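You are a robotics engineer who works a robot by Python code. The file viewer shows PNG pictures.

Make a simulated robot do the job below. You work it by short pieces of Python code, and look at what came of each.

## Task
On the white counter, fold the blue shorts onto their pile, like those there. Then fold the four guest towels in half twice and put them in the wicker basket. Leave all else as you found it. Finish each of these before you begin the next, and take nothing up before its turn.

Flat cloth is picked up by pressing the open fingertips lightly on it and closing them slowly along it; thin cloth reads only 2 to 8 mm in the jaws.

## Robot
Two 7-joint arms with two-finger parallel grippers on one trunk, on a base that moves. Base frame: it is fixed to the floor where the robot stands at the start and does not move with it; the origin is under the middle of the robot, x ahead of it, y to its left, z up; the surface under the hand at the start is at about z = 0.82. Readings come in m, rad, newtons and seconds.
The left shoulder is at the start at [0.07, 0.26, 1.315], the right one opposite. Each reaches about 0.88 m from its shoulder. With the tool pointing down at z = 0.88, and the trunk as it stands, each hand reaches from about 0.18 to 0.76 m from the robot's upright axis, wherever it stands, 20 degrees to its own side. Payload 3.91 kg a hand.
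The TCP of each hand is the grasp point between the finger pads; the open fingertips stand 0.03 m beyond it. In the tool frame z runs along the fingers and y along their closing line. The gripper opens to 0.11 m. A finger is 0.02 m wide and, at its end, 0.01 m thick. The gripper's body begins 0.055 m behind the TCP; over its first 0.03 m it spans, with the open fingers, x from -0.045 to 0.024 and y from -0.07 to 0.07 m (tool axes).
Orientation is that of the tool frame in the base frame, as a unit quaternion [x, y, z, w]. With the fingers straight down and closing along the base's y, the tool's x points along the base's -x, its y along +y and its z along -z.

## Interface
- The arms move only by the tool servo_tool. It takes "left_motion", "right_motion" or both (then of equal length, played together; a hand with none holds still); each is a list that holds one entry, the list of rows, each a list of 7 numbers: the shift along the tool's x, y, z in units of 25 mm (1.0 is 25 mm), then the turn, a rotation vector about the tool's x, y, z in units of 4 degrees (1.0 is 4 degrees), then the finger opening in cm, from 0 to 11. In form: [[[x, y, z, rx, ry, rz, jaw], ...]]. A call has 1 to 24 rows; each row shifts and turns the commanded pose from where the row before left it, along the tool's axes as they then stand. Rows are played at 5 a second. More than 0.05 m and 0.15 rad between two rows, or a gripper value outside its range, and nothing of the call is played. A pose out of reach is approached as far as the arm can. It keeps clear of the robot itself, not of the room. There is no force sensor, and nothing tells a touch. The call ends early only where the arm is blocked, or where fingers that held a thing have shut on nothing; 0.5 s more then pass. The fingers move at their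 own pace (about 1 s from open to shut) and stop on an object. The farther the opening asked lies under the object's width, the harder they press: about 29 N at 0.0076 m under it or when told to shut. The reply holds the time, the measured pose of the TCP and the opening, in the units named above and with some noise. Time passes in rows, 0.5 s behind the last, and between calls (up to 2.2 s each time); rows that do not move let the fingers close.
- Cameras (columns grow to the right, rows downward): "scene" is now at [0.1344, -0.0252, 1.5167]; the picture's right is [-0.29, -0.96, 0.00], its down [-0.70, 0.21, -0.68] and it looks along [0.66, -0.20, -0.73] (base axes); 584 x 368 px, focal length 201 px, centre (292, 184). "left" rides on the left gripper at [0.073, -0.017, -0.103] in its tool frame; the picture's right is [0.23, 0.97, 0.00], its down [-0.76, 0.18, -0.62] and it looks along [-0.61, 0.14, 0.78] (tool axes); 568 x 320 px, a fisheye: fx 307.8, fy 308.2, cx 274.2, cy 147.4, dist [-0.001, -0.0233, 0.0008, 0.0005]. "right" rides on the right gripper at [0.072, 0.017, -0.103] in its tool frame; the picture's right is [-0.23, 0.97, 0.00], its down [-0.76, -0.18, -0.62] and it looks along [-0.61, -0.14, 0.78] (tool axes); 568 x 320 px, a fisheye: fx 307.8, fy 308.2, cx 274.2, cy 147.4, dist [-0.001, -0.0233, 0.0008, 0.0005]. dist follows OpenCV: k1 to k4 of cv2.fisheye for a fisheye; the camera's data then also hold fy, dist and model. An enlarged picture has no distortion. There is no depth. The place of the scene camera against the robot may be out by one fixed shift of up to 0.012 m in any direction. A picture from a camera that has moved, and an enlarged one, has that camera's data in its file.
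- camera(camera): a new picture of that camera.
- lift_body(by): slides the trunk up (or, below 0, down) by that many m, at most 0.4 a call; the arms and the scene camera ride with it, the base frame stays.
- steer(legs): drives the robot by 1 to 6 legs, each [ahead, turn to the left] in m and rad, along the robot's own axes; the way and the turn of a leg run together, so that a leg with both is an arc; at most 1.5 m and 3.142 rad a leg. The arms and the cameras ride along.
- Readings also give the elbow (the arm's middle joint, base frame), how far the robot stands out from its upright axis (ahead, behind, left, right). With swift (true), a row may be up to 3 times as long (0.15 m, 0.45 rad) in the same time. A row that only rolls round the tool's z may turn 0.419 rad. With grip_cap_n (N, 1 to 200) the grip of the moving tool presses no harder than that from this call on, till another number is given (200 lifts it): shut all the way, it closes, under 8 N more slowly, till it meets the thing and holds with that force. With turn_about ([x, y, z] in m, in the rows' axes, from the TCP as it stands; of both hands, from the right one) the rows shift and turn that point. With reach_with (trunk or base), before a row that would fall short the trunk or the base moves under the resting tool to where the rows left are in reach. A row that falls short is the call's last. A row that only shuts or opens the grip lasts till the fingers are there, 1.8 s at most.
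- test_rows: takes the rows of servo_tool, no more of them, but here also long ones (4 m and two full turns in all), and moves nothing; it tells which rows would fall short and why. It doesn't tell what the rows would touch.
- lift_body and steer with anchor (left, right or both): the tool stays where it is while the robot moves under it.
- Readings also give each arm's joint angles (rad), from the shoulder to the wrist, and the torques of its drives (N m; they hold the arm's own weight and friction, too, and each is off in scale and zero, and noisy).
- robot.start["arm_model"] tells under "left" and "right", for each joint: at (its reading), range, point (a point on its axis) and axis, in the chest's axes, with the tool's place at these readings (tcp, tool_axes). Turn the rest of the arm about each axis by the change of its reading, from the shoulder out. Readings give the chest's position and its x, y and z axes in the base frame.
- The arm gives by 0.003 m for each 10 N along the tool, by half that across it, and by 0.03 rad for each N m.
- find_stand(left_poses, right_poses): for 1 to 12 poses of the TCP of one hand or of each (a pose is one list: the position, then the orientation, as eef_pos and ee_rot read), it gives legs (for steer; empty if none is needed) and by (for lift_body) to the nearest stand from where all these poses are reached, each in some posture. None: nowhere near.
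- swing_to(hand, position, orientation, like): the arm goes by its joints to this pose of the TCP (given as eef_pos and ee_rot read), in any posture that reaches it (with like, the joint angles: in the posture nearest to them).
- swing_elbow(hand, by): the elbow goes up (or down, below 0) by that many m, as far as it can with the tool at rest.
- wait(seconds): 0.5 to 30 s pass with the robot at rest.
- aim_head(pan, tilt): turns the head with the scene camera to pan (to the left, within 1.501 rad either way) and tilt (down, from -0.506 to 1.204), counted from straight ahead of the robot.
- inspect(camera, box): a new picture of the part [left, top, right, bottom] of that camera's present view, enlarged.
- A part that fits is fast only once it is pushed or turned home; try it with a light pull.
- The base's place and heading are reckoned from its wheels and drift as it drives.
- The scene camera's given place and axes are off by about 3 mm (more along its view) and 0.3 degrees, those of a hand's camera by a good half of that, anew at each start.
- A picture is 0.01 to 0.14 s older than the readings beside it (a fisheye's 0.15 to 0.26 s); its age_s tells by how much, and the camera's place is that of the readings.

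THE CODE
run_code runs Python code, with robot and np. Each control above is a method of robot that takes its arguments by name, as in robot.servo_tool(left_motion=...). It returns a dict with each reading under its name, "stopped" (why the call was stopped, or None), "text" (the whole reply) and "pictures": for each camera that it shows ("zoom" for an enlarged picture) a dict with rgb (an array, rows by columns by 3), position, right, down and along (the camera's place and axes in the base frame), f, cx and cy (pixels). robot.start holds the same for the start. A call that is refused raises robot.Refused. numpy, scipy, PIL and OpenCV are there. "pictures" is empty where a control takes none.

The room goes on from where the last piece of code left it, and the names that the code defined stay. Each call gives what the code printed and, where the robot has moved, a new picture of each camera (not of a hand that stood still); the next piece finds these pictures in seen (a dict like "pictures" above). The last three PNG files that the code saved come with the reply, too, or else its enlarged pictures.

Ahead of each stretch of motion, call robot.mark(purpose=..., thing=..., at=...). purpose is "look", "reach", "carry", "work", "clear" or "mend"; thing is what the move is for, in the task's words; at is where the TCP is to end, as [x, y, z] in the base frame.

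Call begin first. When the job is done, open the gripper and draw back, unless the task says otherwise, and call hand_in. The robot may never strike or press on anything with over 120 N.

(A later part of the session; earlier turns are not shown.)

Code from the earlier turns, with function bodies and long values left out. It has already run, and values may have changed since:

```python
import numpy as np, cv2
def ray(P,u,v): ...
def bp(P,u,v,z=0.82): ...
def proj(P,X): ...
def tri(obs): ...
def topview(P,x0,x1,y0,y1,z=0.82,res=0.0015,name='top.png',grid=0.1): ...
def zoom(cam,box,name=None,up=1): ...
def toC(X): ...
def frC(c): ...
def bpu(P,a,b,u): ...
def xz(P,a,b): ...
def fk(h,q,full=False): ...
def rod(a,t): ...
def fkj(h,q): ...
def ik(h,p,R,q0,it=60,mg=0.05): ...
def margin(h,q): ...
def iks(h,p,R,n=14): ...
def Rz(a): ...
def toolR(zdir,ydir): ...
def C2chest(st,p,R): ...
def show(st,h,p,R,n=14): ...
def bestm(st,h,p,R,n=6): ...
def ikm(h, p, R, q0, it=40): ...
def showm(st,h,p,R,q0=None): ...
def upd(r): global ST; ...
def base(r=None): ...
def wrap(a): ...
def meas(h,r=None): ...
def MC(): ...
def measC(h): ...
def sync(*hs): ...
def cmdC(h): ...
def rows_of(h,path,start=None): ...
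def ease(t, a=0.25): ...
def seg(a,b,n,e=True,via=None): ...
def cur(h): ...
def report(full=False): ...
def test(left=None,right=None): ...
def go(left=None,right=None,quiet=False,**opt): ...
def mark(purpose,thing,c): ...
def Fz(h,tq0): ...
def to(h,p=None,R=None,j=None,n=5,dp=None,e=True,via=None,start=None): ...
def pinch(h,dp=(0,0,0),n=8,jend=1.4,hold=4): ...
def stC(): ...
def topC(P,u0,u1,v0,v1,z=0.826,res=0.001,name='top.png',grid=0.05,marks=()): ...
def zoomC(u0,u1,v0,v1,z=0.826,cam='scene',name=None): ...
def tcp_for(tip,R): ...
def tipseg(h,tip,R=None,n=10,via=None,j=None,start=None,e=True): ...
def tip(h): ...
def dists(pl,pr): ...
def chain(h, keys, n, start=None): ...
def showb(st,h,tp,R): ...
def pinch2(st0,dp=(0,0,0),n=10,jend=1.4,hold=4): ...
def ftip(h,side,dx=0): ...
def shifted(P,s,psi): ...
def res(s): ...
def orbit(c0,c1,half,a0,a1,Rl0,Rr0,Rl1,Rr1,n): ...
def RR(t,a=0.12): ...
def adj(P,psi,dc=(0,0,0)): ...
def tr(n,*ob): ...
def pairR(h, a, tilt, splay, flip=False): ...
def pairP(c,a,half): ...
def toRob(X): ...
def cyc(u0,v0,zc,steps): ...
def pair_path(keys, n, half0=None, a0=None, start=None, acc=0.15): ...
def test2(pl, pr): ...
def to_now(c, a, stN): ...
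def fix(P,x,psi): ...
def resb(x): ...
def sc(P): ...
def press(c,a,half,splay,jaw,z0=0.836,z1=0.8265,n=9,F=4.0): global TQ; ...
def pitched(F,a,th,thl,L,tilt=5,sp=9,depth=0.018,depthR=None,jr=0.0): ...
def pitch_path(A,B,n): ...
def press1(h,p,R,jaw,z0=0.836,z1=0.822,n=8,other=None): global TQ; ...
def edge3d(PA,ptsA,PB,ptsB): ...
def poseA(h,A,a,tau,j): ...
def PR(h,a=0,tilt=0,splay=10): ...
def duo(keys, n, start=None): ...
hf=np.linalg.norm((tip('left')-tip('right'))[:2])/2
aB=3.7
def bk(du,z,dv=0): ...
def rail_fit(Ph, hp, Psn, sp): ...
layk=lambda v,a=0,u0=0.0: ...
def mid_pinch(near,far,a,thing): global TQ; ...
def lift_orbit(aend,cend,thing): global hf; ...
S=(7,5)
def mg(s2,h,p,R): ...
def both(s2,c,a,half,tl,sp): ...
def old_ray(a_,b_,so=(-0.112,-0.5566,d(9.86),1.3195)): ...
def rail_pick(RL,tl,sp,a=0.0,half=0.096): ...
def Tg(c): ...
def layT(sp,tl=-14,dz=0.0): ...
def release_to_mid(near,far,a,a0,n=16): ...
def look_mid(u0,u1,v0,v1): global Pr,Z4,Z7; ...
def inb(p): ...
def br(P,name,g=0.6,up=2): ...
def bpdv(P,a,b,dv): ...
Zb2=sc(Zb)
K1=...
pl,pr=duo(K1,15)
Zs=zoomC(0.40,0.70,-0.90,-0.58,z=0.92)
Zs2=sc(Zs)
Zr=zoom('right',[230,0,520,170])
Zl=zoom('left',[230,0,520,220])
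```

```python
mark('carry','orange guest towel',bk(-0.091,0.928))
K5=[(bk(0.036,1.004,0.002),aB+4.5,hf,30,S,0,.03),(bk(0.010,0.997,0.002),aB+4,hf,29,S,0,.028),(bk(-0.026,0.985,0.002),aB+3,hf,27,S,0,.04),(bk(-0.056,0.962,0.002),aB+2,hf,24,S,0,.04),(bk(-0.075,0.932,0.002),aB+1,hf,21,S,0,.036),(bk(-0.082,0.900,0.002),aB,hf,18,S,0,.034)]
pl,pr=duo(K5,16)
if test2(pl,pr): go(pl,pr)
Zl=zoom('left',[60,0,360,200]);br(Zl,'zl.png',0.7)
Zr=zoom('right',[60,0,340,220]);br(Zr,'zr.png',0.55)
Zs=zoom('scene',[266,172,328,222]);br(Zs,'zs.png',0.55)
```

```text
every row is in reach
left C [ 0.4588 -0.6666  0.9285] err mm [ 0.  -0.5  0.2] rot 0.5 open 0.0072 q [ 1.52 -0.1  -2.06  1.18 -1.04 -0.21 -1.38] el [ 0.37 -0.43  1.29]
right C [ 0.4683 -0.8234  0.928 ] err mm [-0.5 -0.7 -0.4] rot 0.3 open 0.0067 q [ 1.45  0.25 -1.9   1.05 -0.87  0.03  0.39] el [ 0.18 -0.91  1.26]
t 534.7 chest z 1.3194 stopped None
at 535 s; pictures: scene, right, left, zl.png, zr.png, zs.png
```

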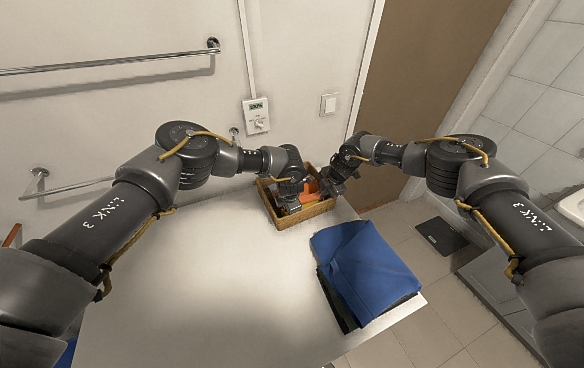

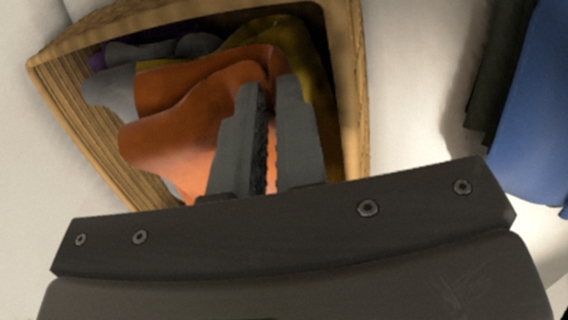

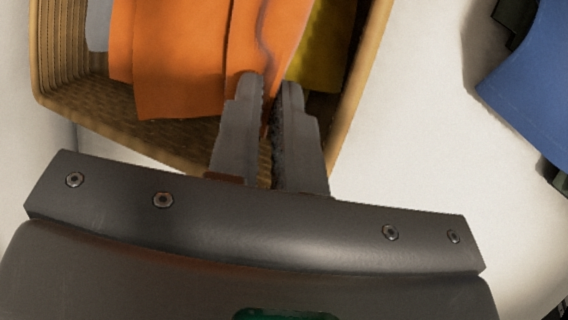

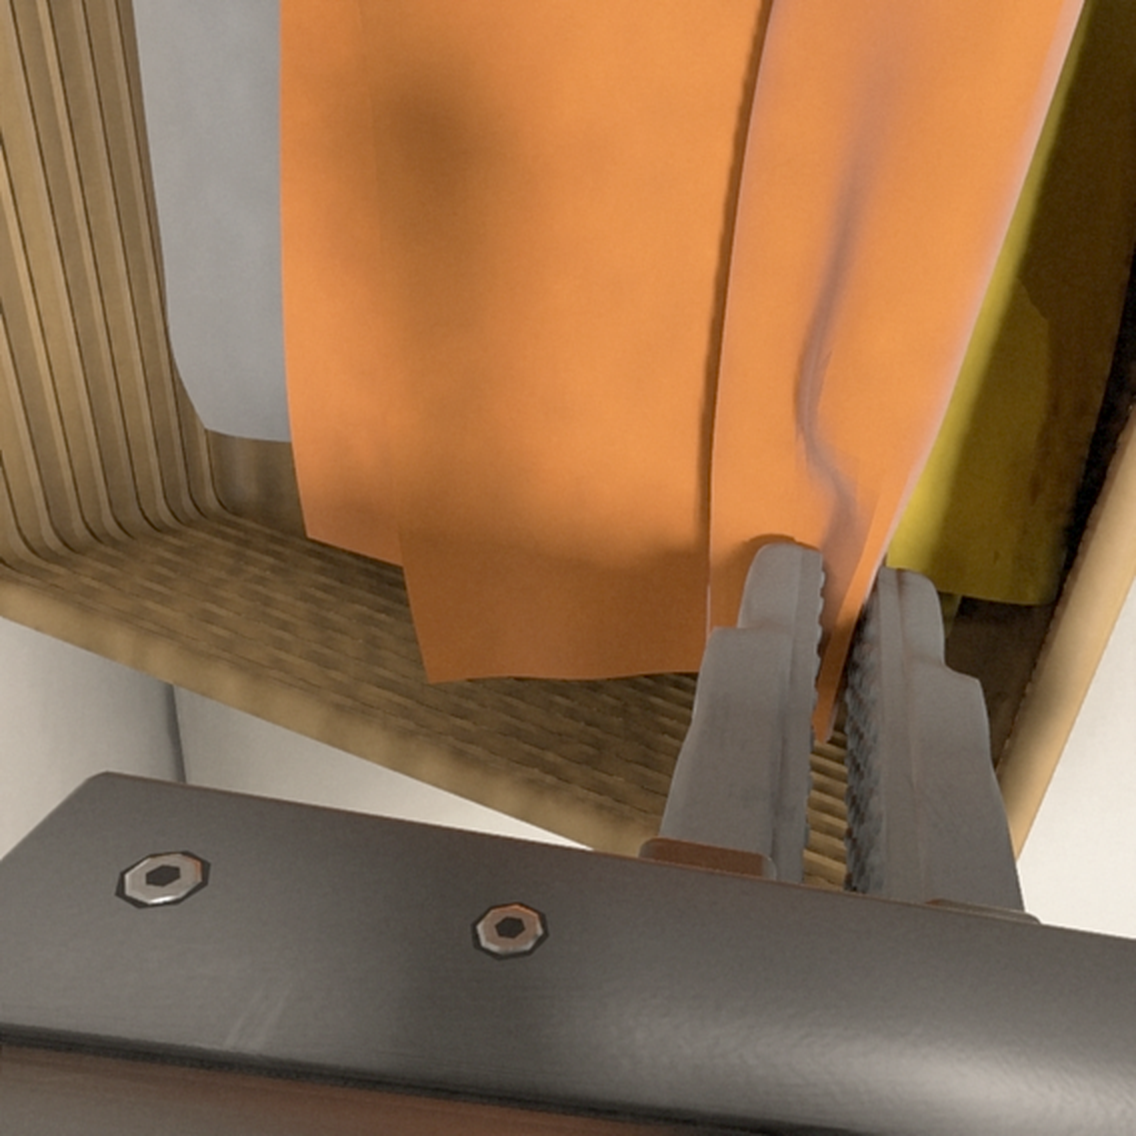

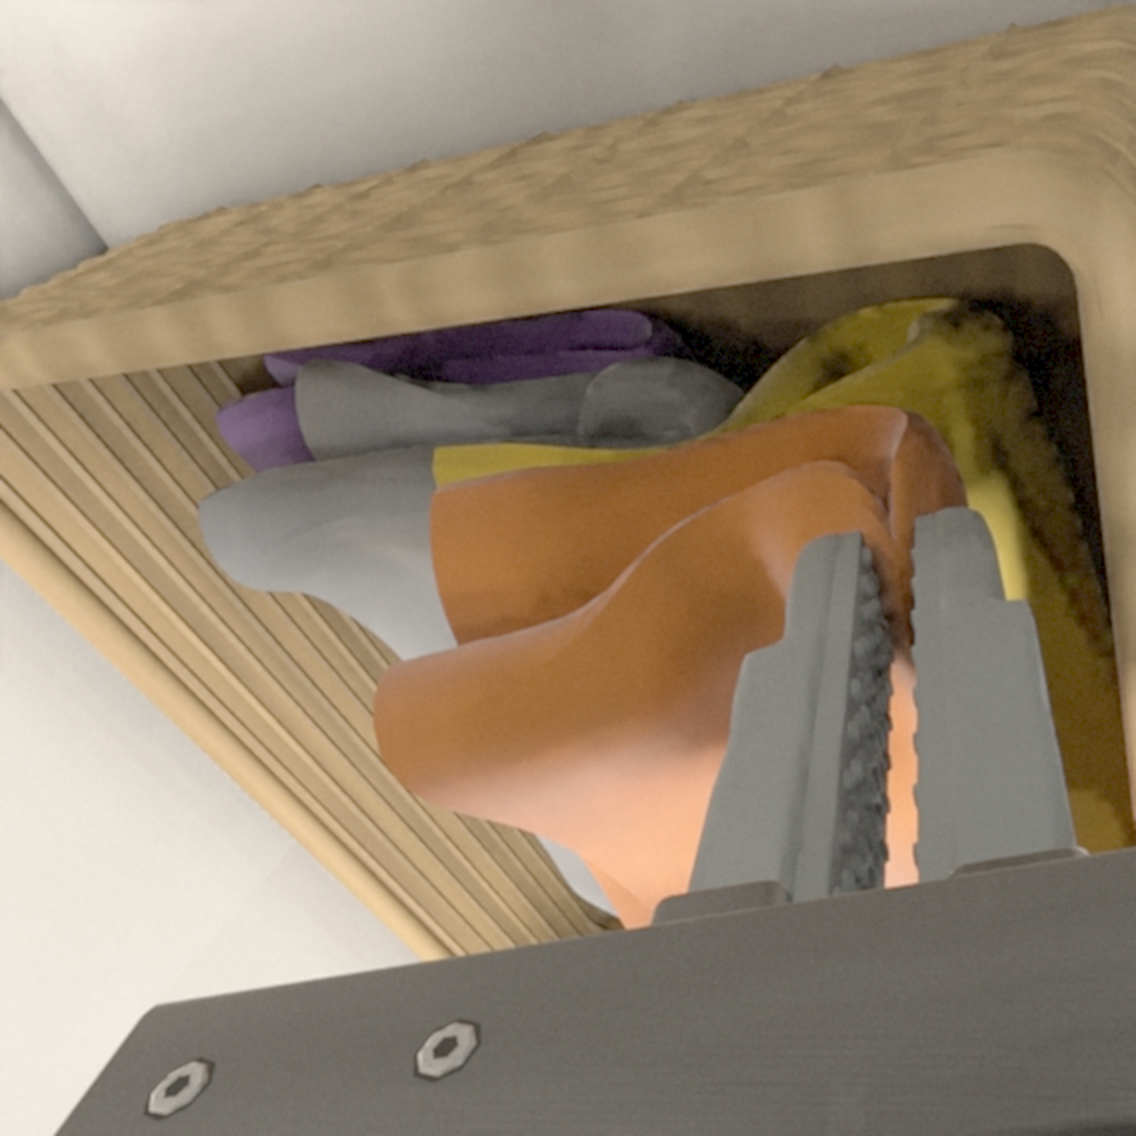

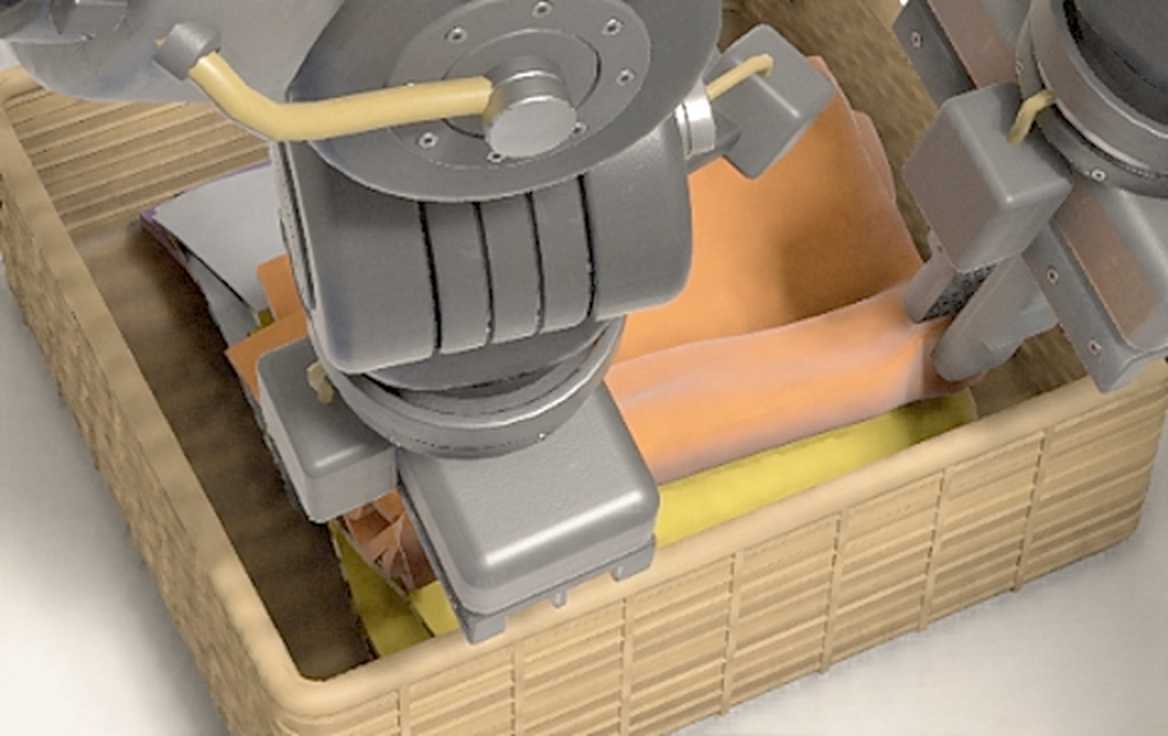

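```python
cR=[0.37,-0.66,1.08]
mark('clear','orange guest towel',np.array(cR)+[0,0,0.03])
c=[cur('left'),cur('right')]
ol=[(c[0][0],c[0][1],2.2)]*3;orr=[(c[1][0],c[1][1],2.2)]*3
K6=[(bk(-0.084,0.928,0.002),aB,hf,18,S,2.5,.06),(bk(-0.097,0.988,0.002),aB,hf+0.005,18,S,3.2,.07),(cR,-4,0.13,20,(5,7),5.0,.18)]
pl,pr=duo(K6,14,start=[ol[-1],orr[-1]])
if test2(pl,pr):
    go(ol,orr,quiet=True);go(pl,pr)
Zs=zoomC(0.40,0.70,-0.90,-0.58,z=0.89);br(Zs,'zs.png',0.7);Zs2=sc(Zs)
Zr=zoom('right',[40,0,340,170]);br(Zr,'zr.png',0.7)
```

```text
every row is in reach
left C [ 0.3684 -0.5275  1.1086] err mm [-0.6 -0.5  0.5] rot 0.2 open 0.0492 q [ 2.03  0.18 -2.01  2.17 -1.19 -0.14 -0.9 ] el [ 0.39 -0.33  1.47]
right C [ 0.3498 -0.7939  1.1082] err mm [-0.7 -1.3  0.2] rot 0.2 open 0.0507 q [ 1.76  0.54 -1.73  1.9  -1.18 -0.1   1.02] el [ 0.1  -1.    1.38]
t 543.9 chest z 1.3188 stopped None
at 544 s; pictures: scene, right, left, zs.png, zr.png
```

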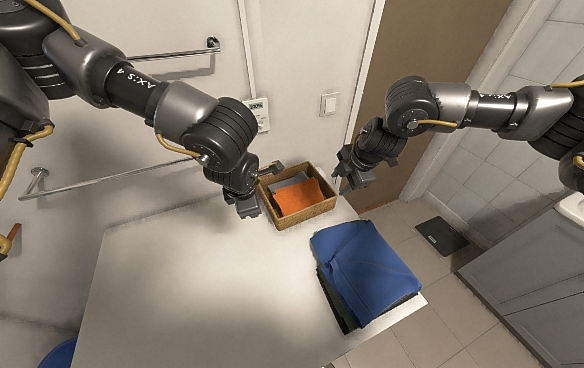

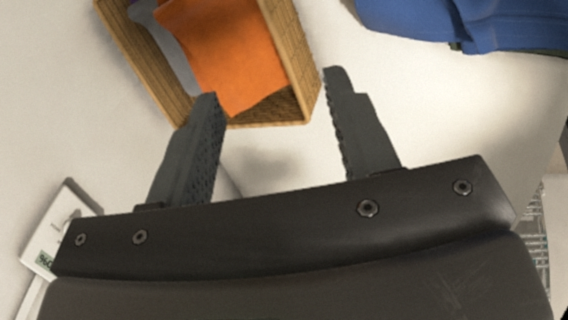

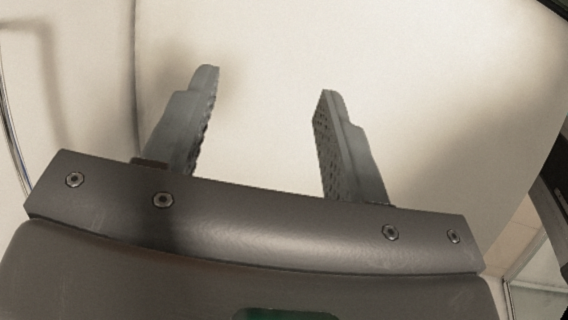

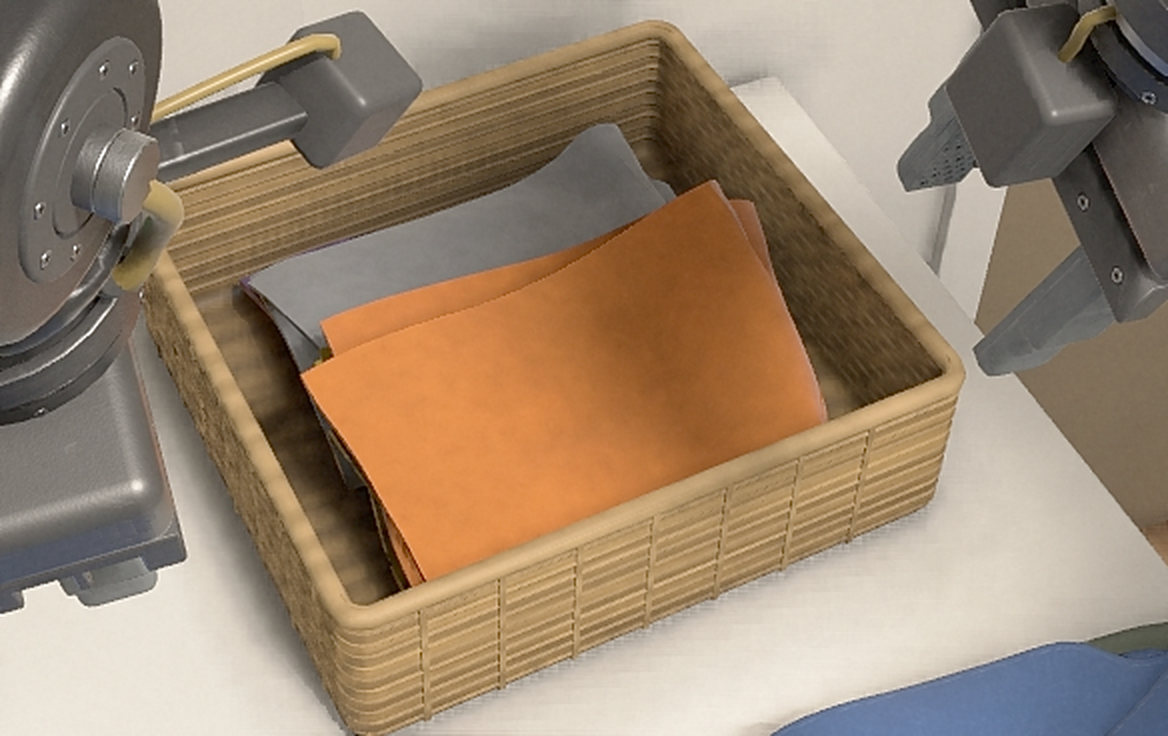

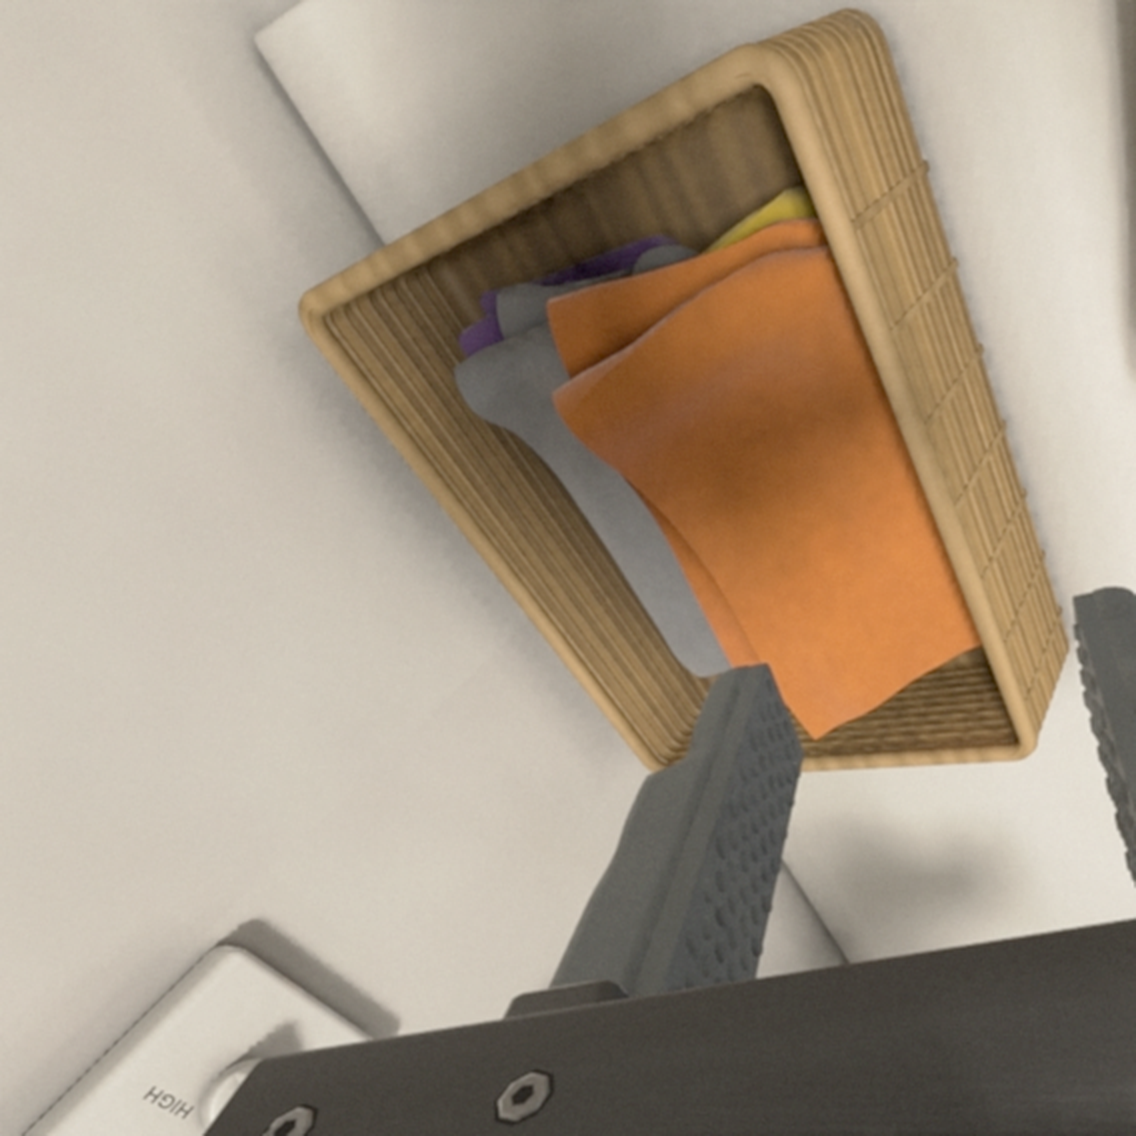

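```python
for n,ob in [('o topR',[(Zr,555,398),(Zs2,715,181)]),('o lowR',[(Zr,548,300),(Zs2,752,202)]),('o topL',[(Zr,817,739),(Zs2,302,375)]),('o 3L',[(Zr,733,668),(Zs2,321,322)]),('rim nearR',[(Zr,765,65),(Zs2,955,372)]),('rim farR',[(Zr,310,303),(Zs2,660,24)]),('rim nearL',[(Zr,1026,750),(Zs2,347,615)])]:
    print(inb(tr(n,*ob)))
Zp=zoom('scene',[295,205,440,345]);br(Zp,'zp.png',0.7)
P=robot.camera(camera='scene')['pictures']['scene'];br(P,'s.png',0.9)
br(robot.start['pictures']['scene'],'s0.png',0.9)
```

```text
o topR [ 0.5411 -0.8159  0.9432] [(4.0, -1.3), (-0.5, -3.4)]
[-0.019 -0.074  0.943]
o lowR [ 0.5482 -0.8392  0.9156] [(3.6, -1.2), (-0.6, -3.0)]
[-0.013 -0.098  0.916]
o topL [ 0.5311 -0.6333  0.9142] [(2.3, -1.0), (-0.9, -3.1)]
[-0.017  0.109  0.914]
o 3L [ 0.5851 -0.6575  0.8826] [(4.3, -1.8), (-1.3, -5.7)]
[0.035 0.081 0.883]
rim nearR [ 0.443  -0.8746  0.9044] [(5.4, -4.4), (-2.6, -3.9)]
[-0.12  -0.126  0.904]
rim farR [ 0.6787 -0.8605  0.9029] [(1.1, -0.1), (0.1, -0.8)]
[ 0.116 -0.127  0.903]
rim nearL [ 0.428  -0.6139  0.9017] [(2.5, -1.3), (-1.6, -3.3)]
[-0.119  0.135  0.902]
at 544 s; pictures: zp.png, s.png, s0.png
```

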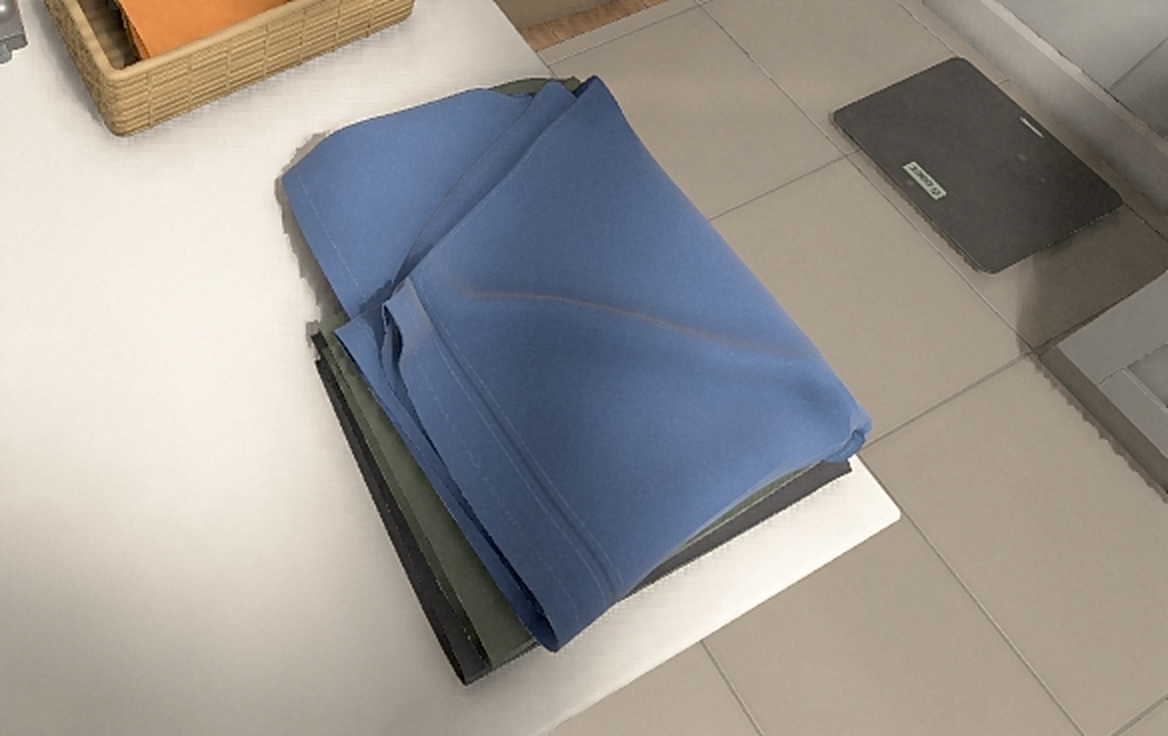

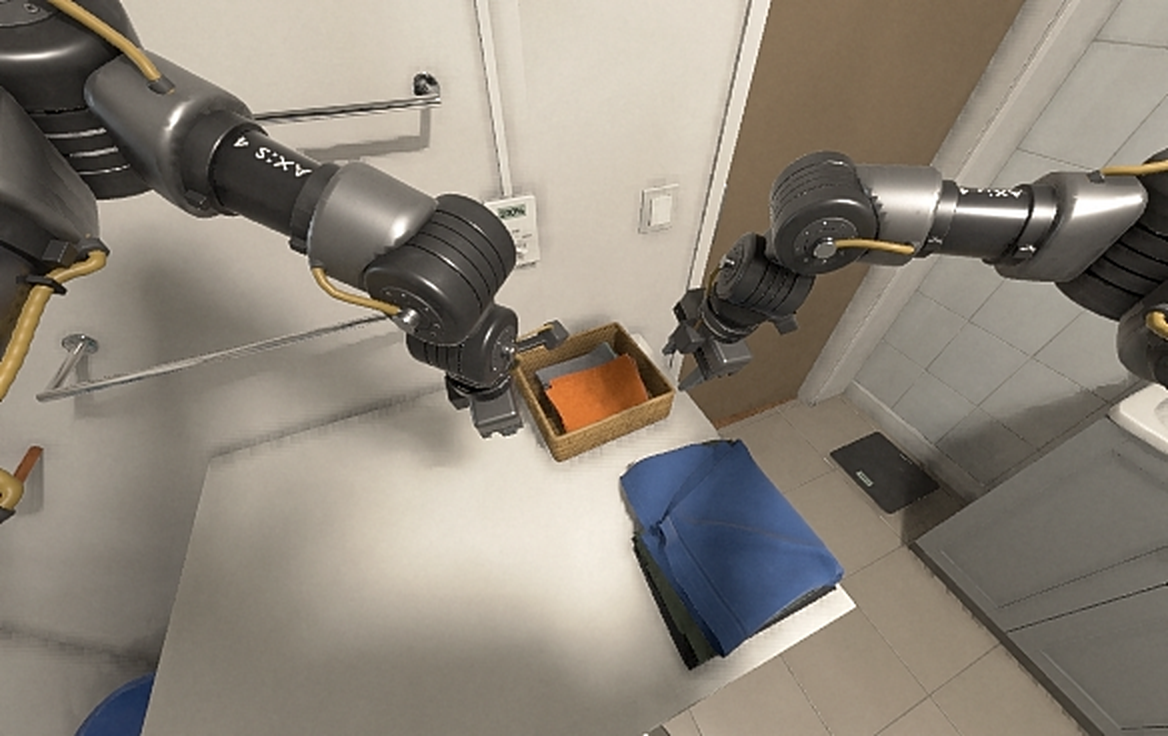

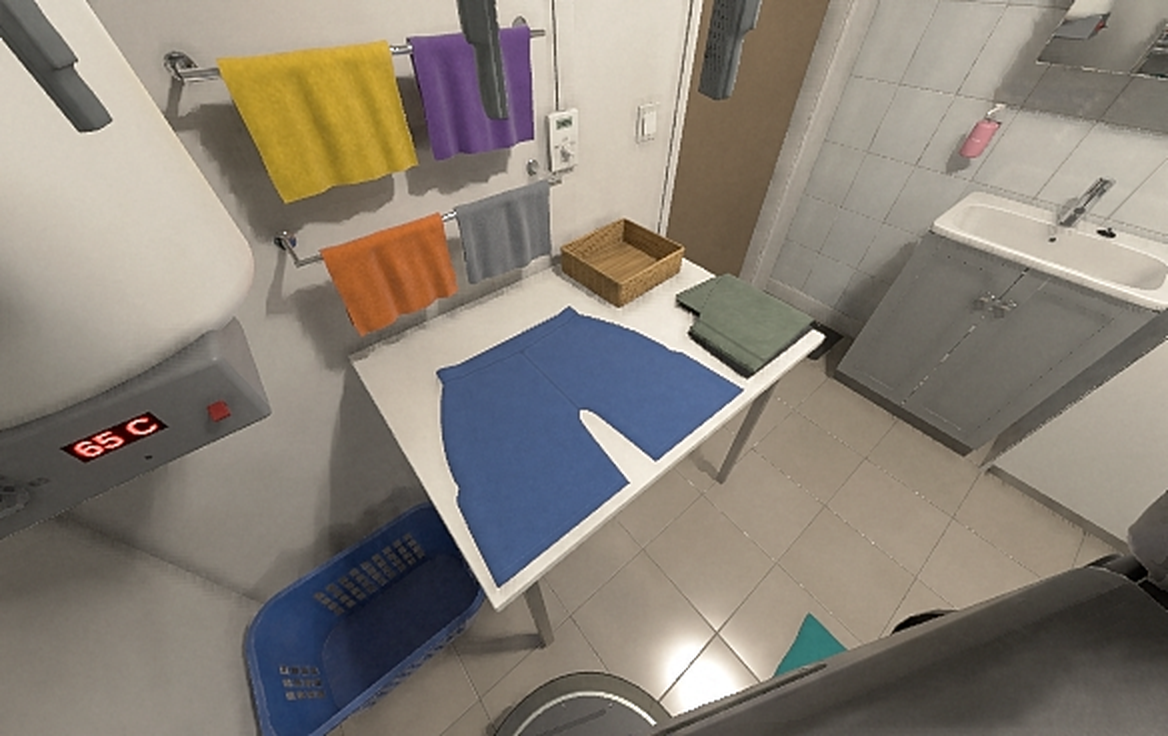

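```python
Zs6=zoomC(0.40,0.70,-0.90,-0.58,z=0.89);br(Zs6,'zs.png',0.7)
a_=cv2.GaussianBlur(Zs['rgb'].astype(np.float32),(0,0),1.5);b_=cv2.GaussianBlur(Zs6['rgb'].astype(np.float32),(0,0),1.5)
df=np.abs(a_-b_).max(2);print(df.mean(),np.percentile(df,99.9),df.max())
topC(sc(Zs6),0.40,0.72,-0.90,-0.58,z=0.897,res=0.0004,name='top.png')
```

```text
0.6621742 2.1233385 2.7243042
at 544 s; pictures: zs.png, top.png
```

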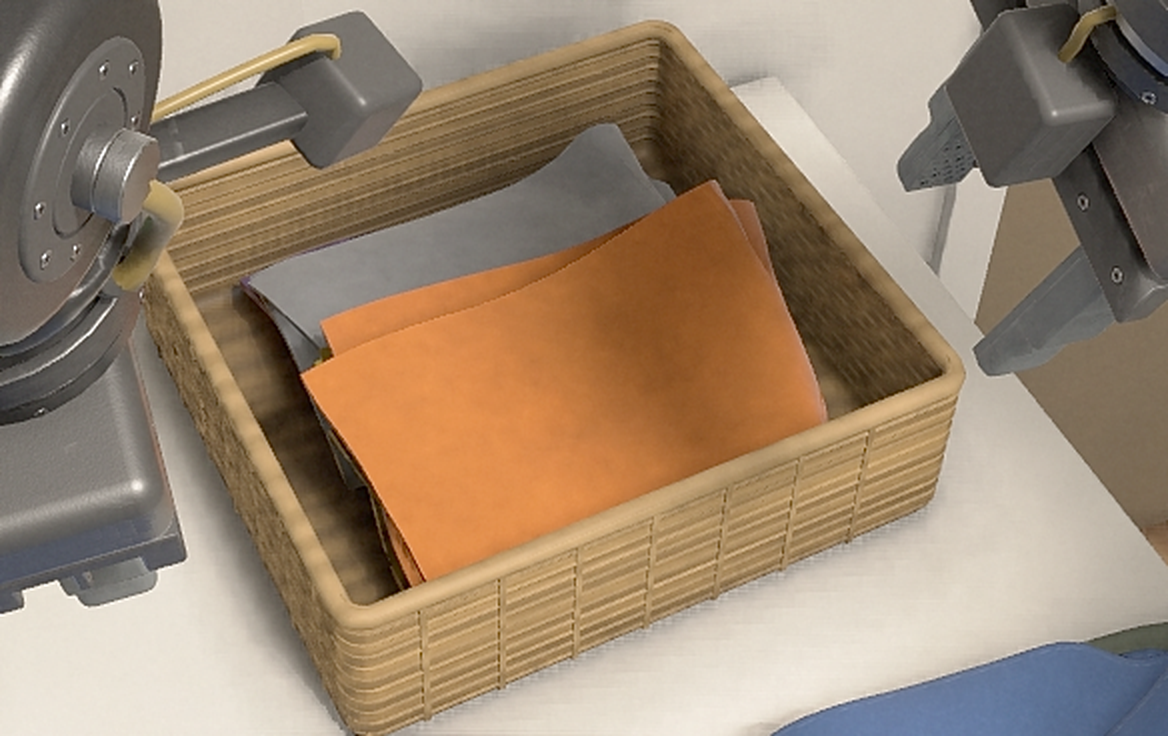

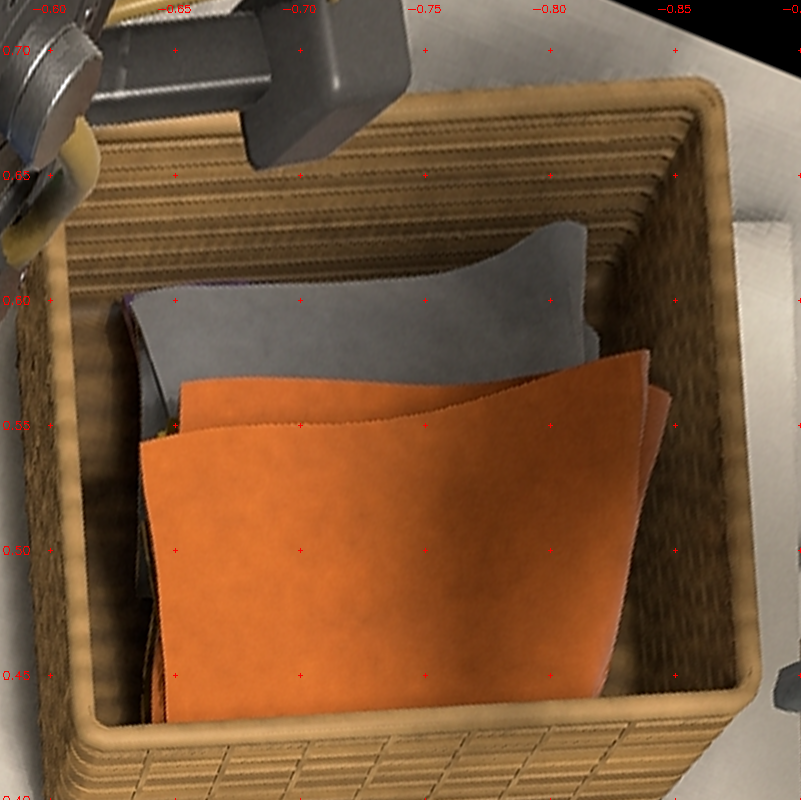

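Request:
hand_in()

```text
Handed in.
```

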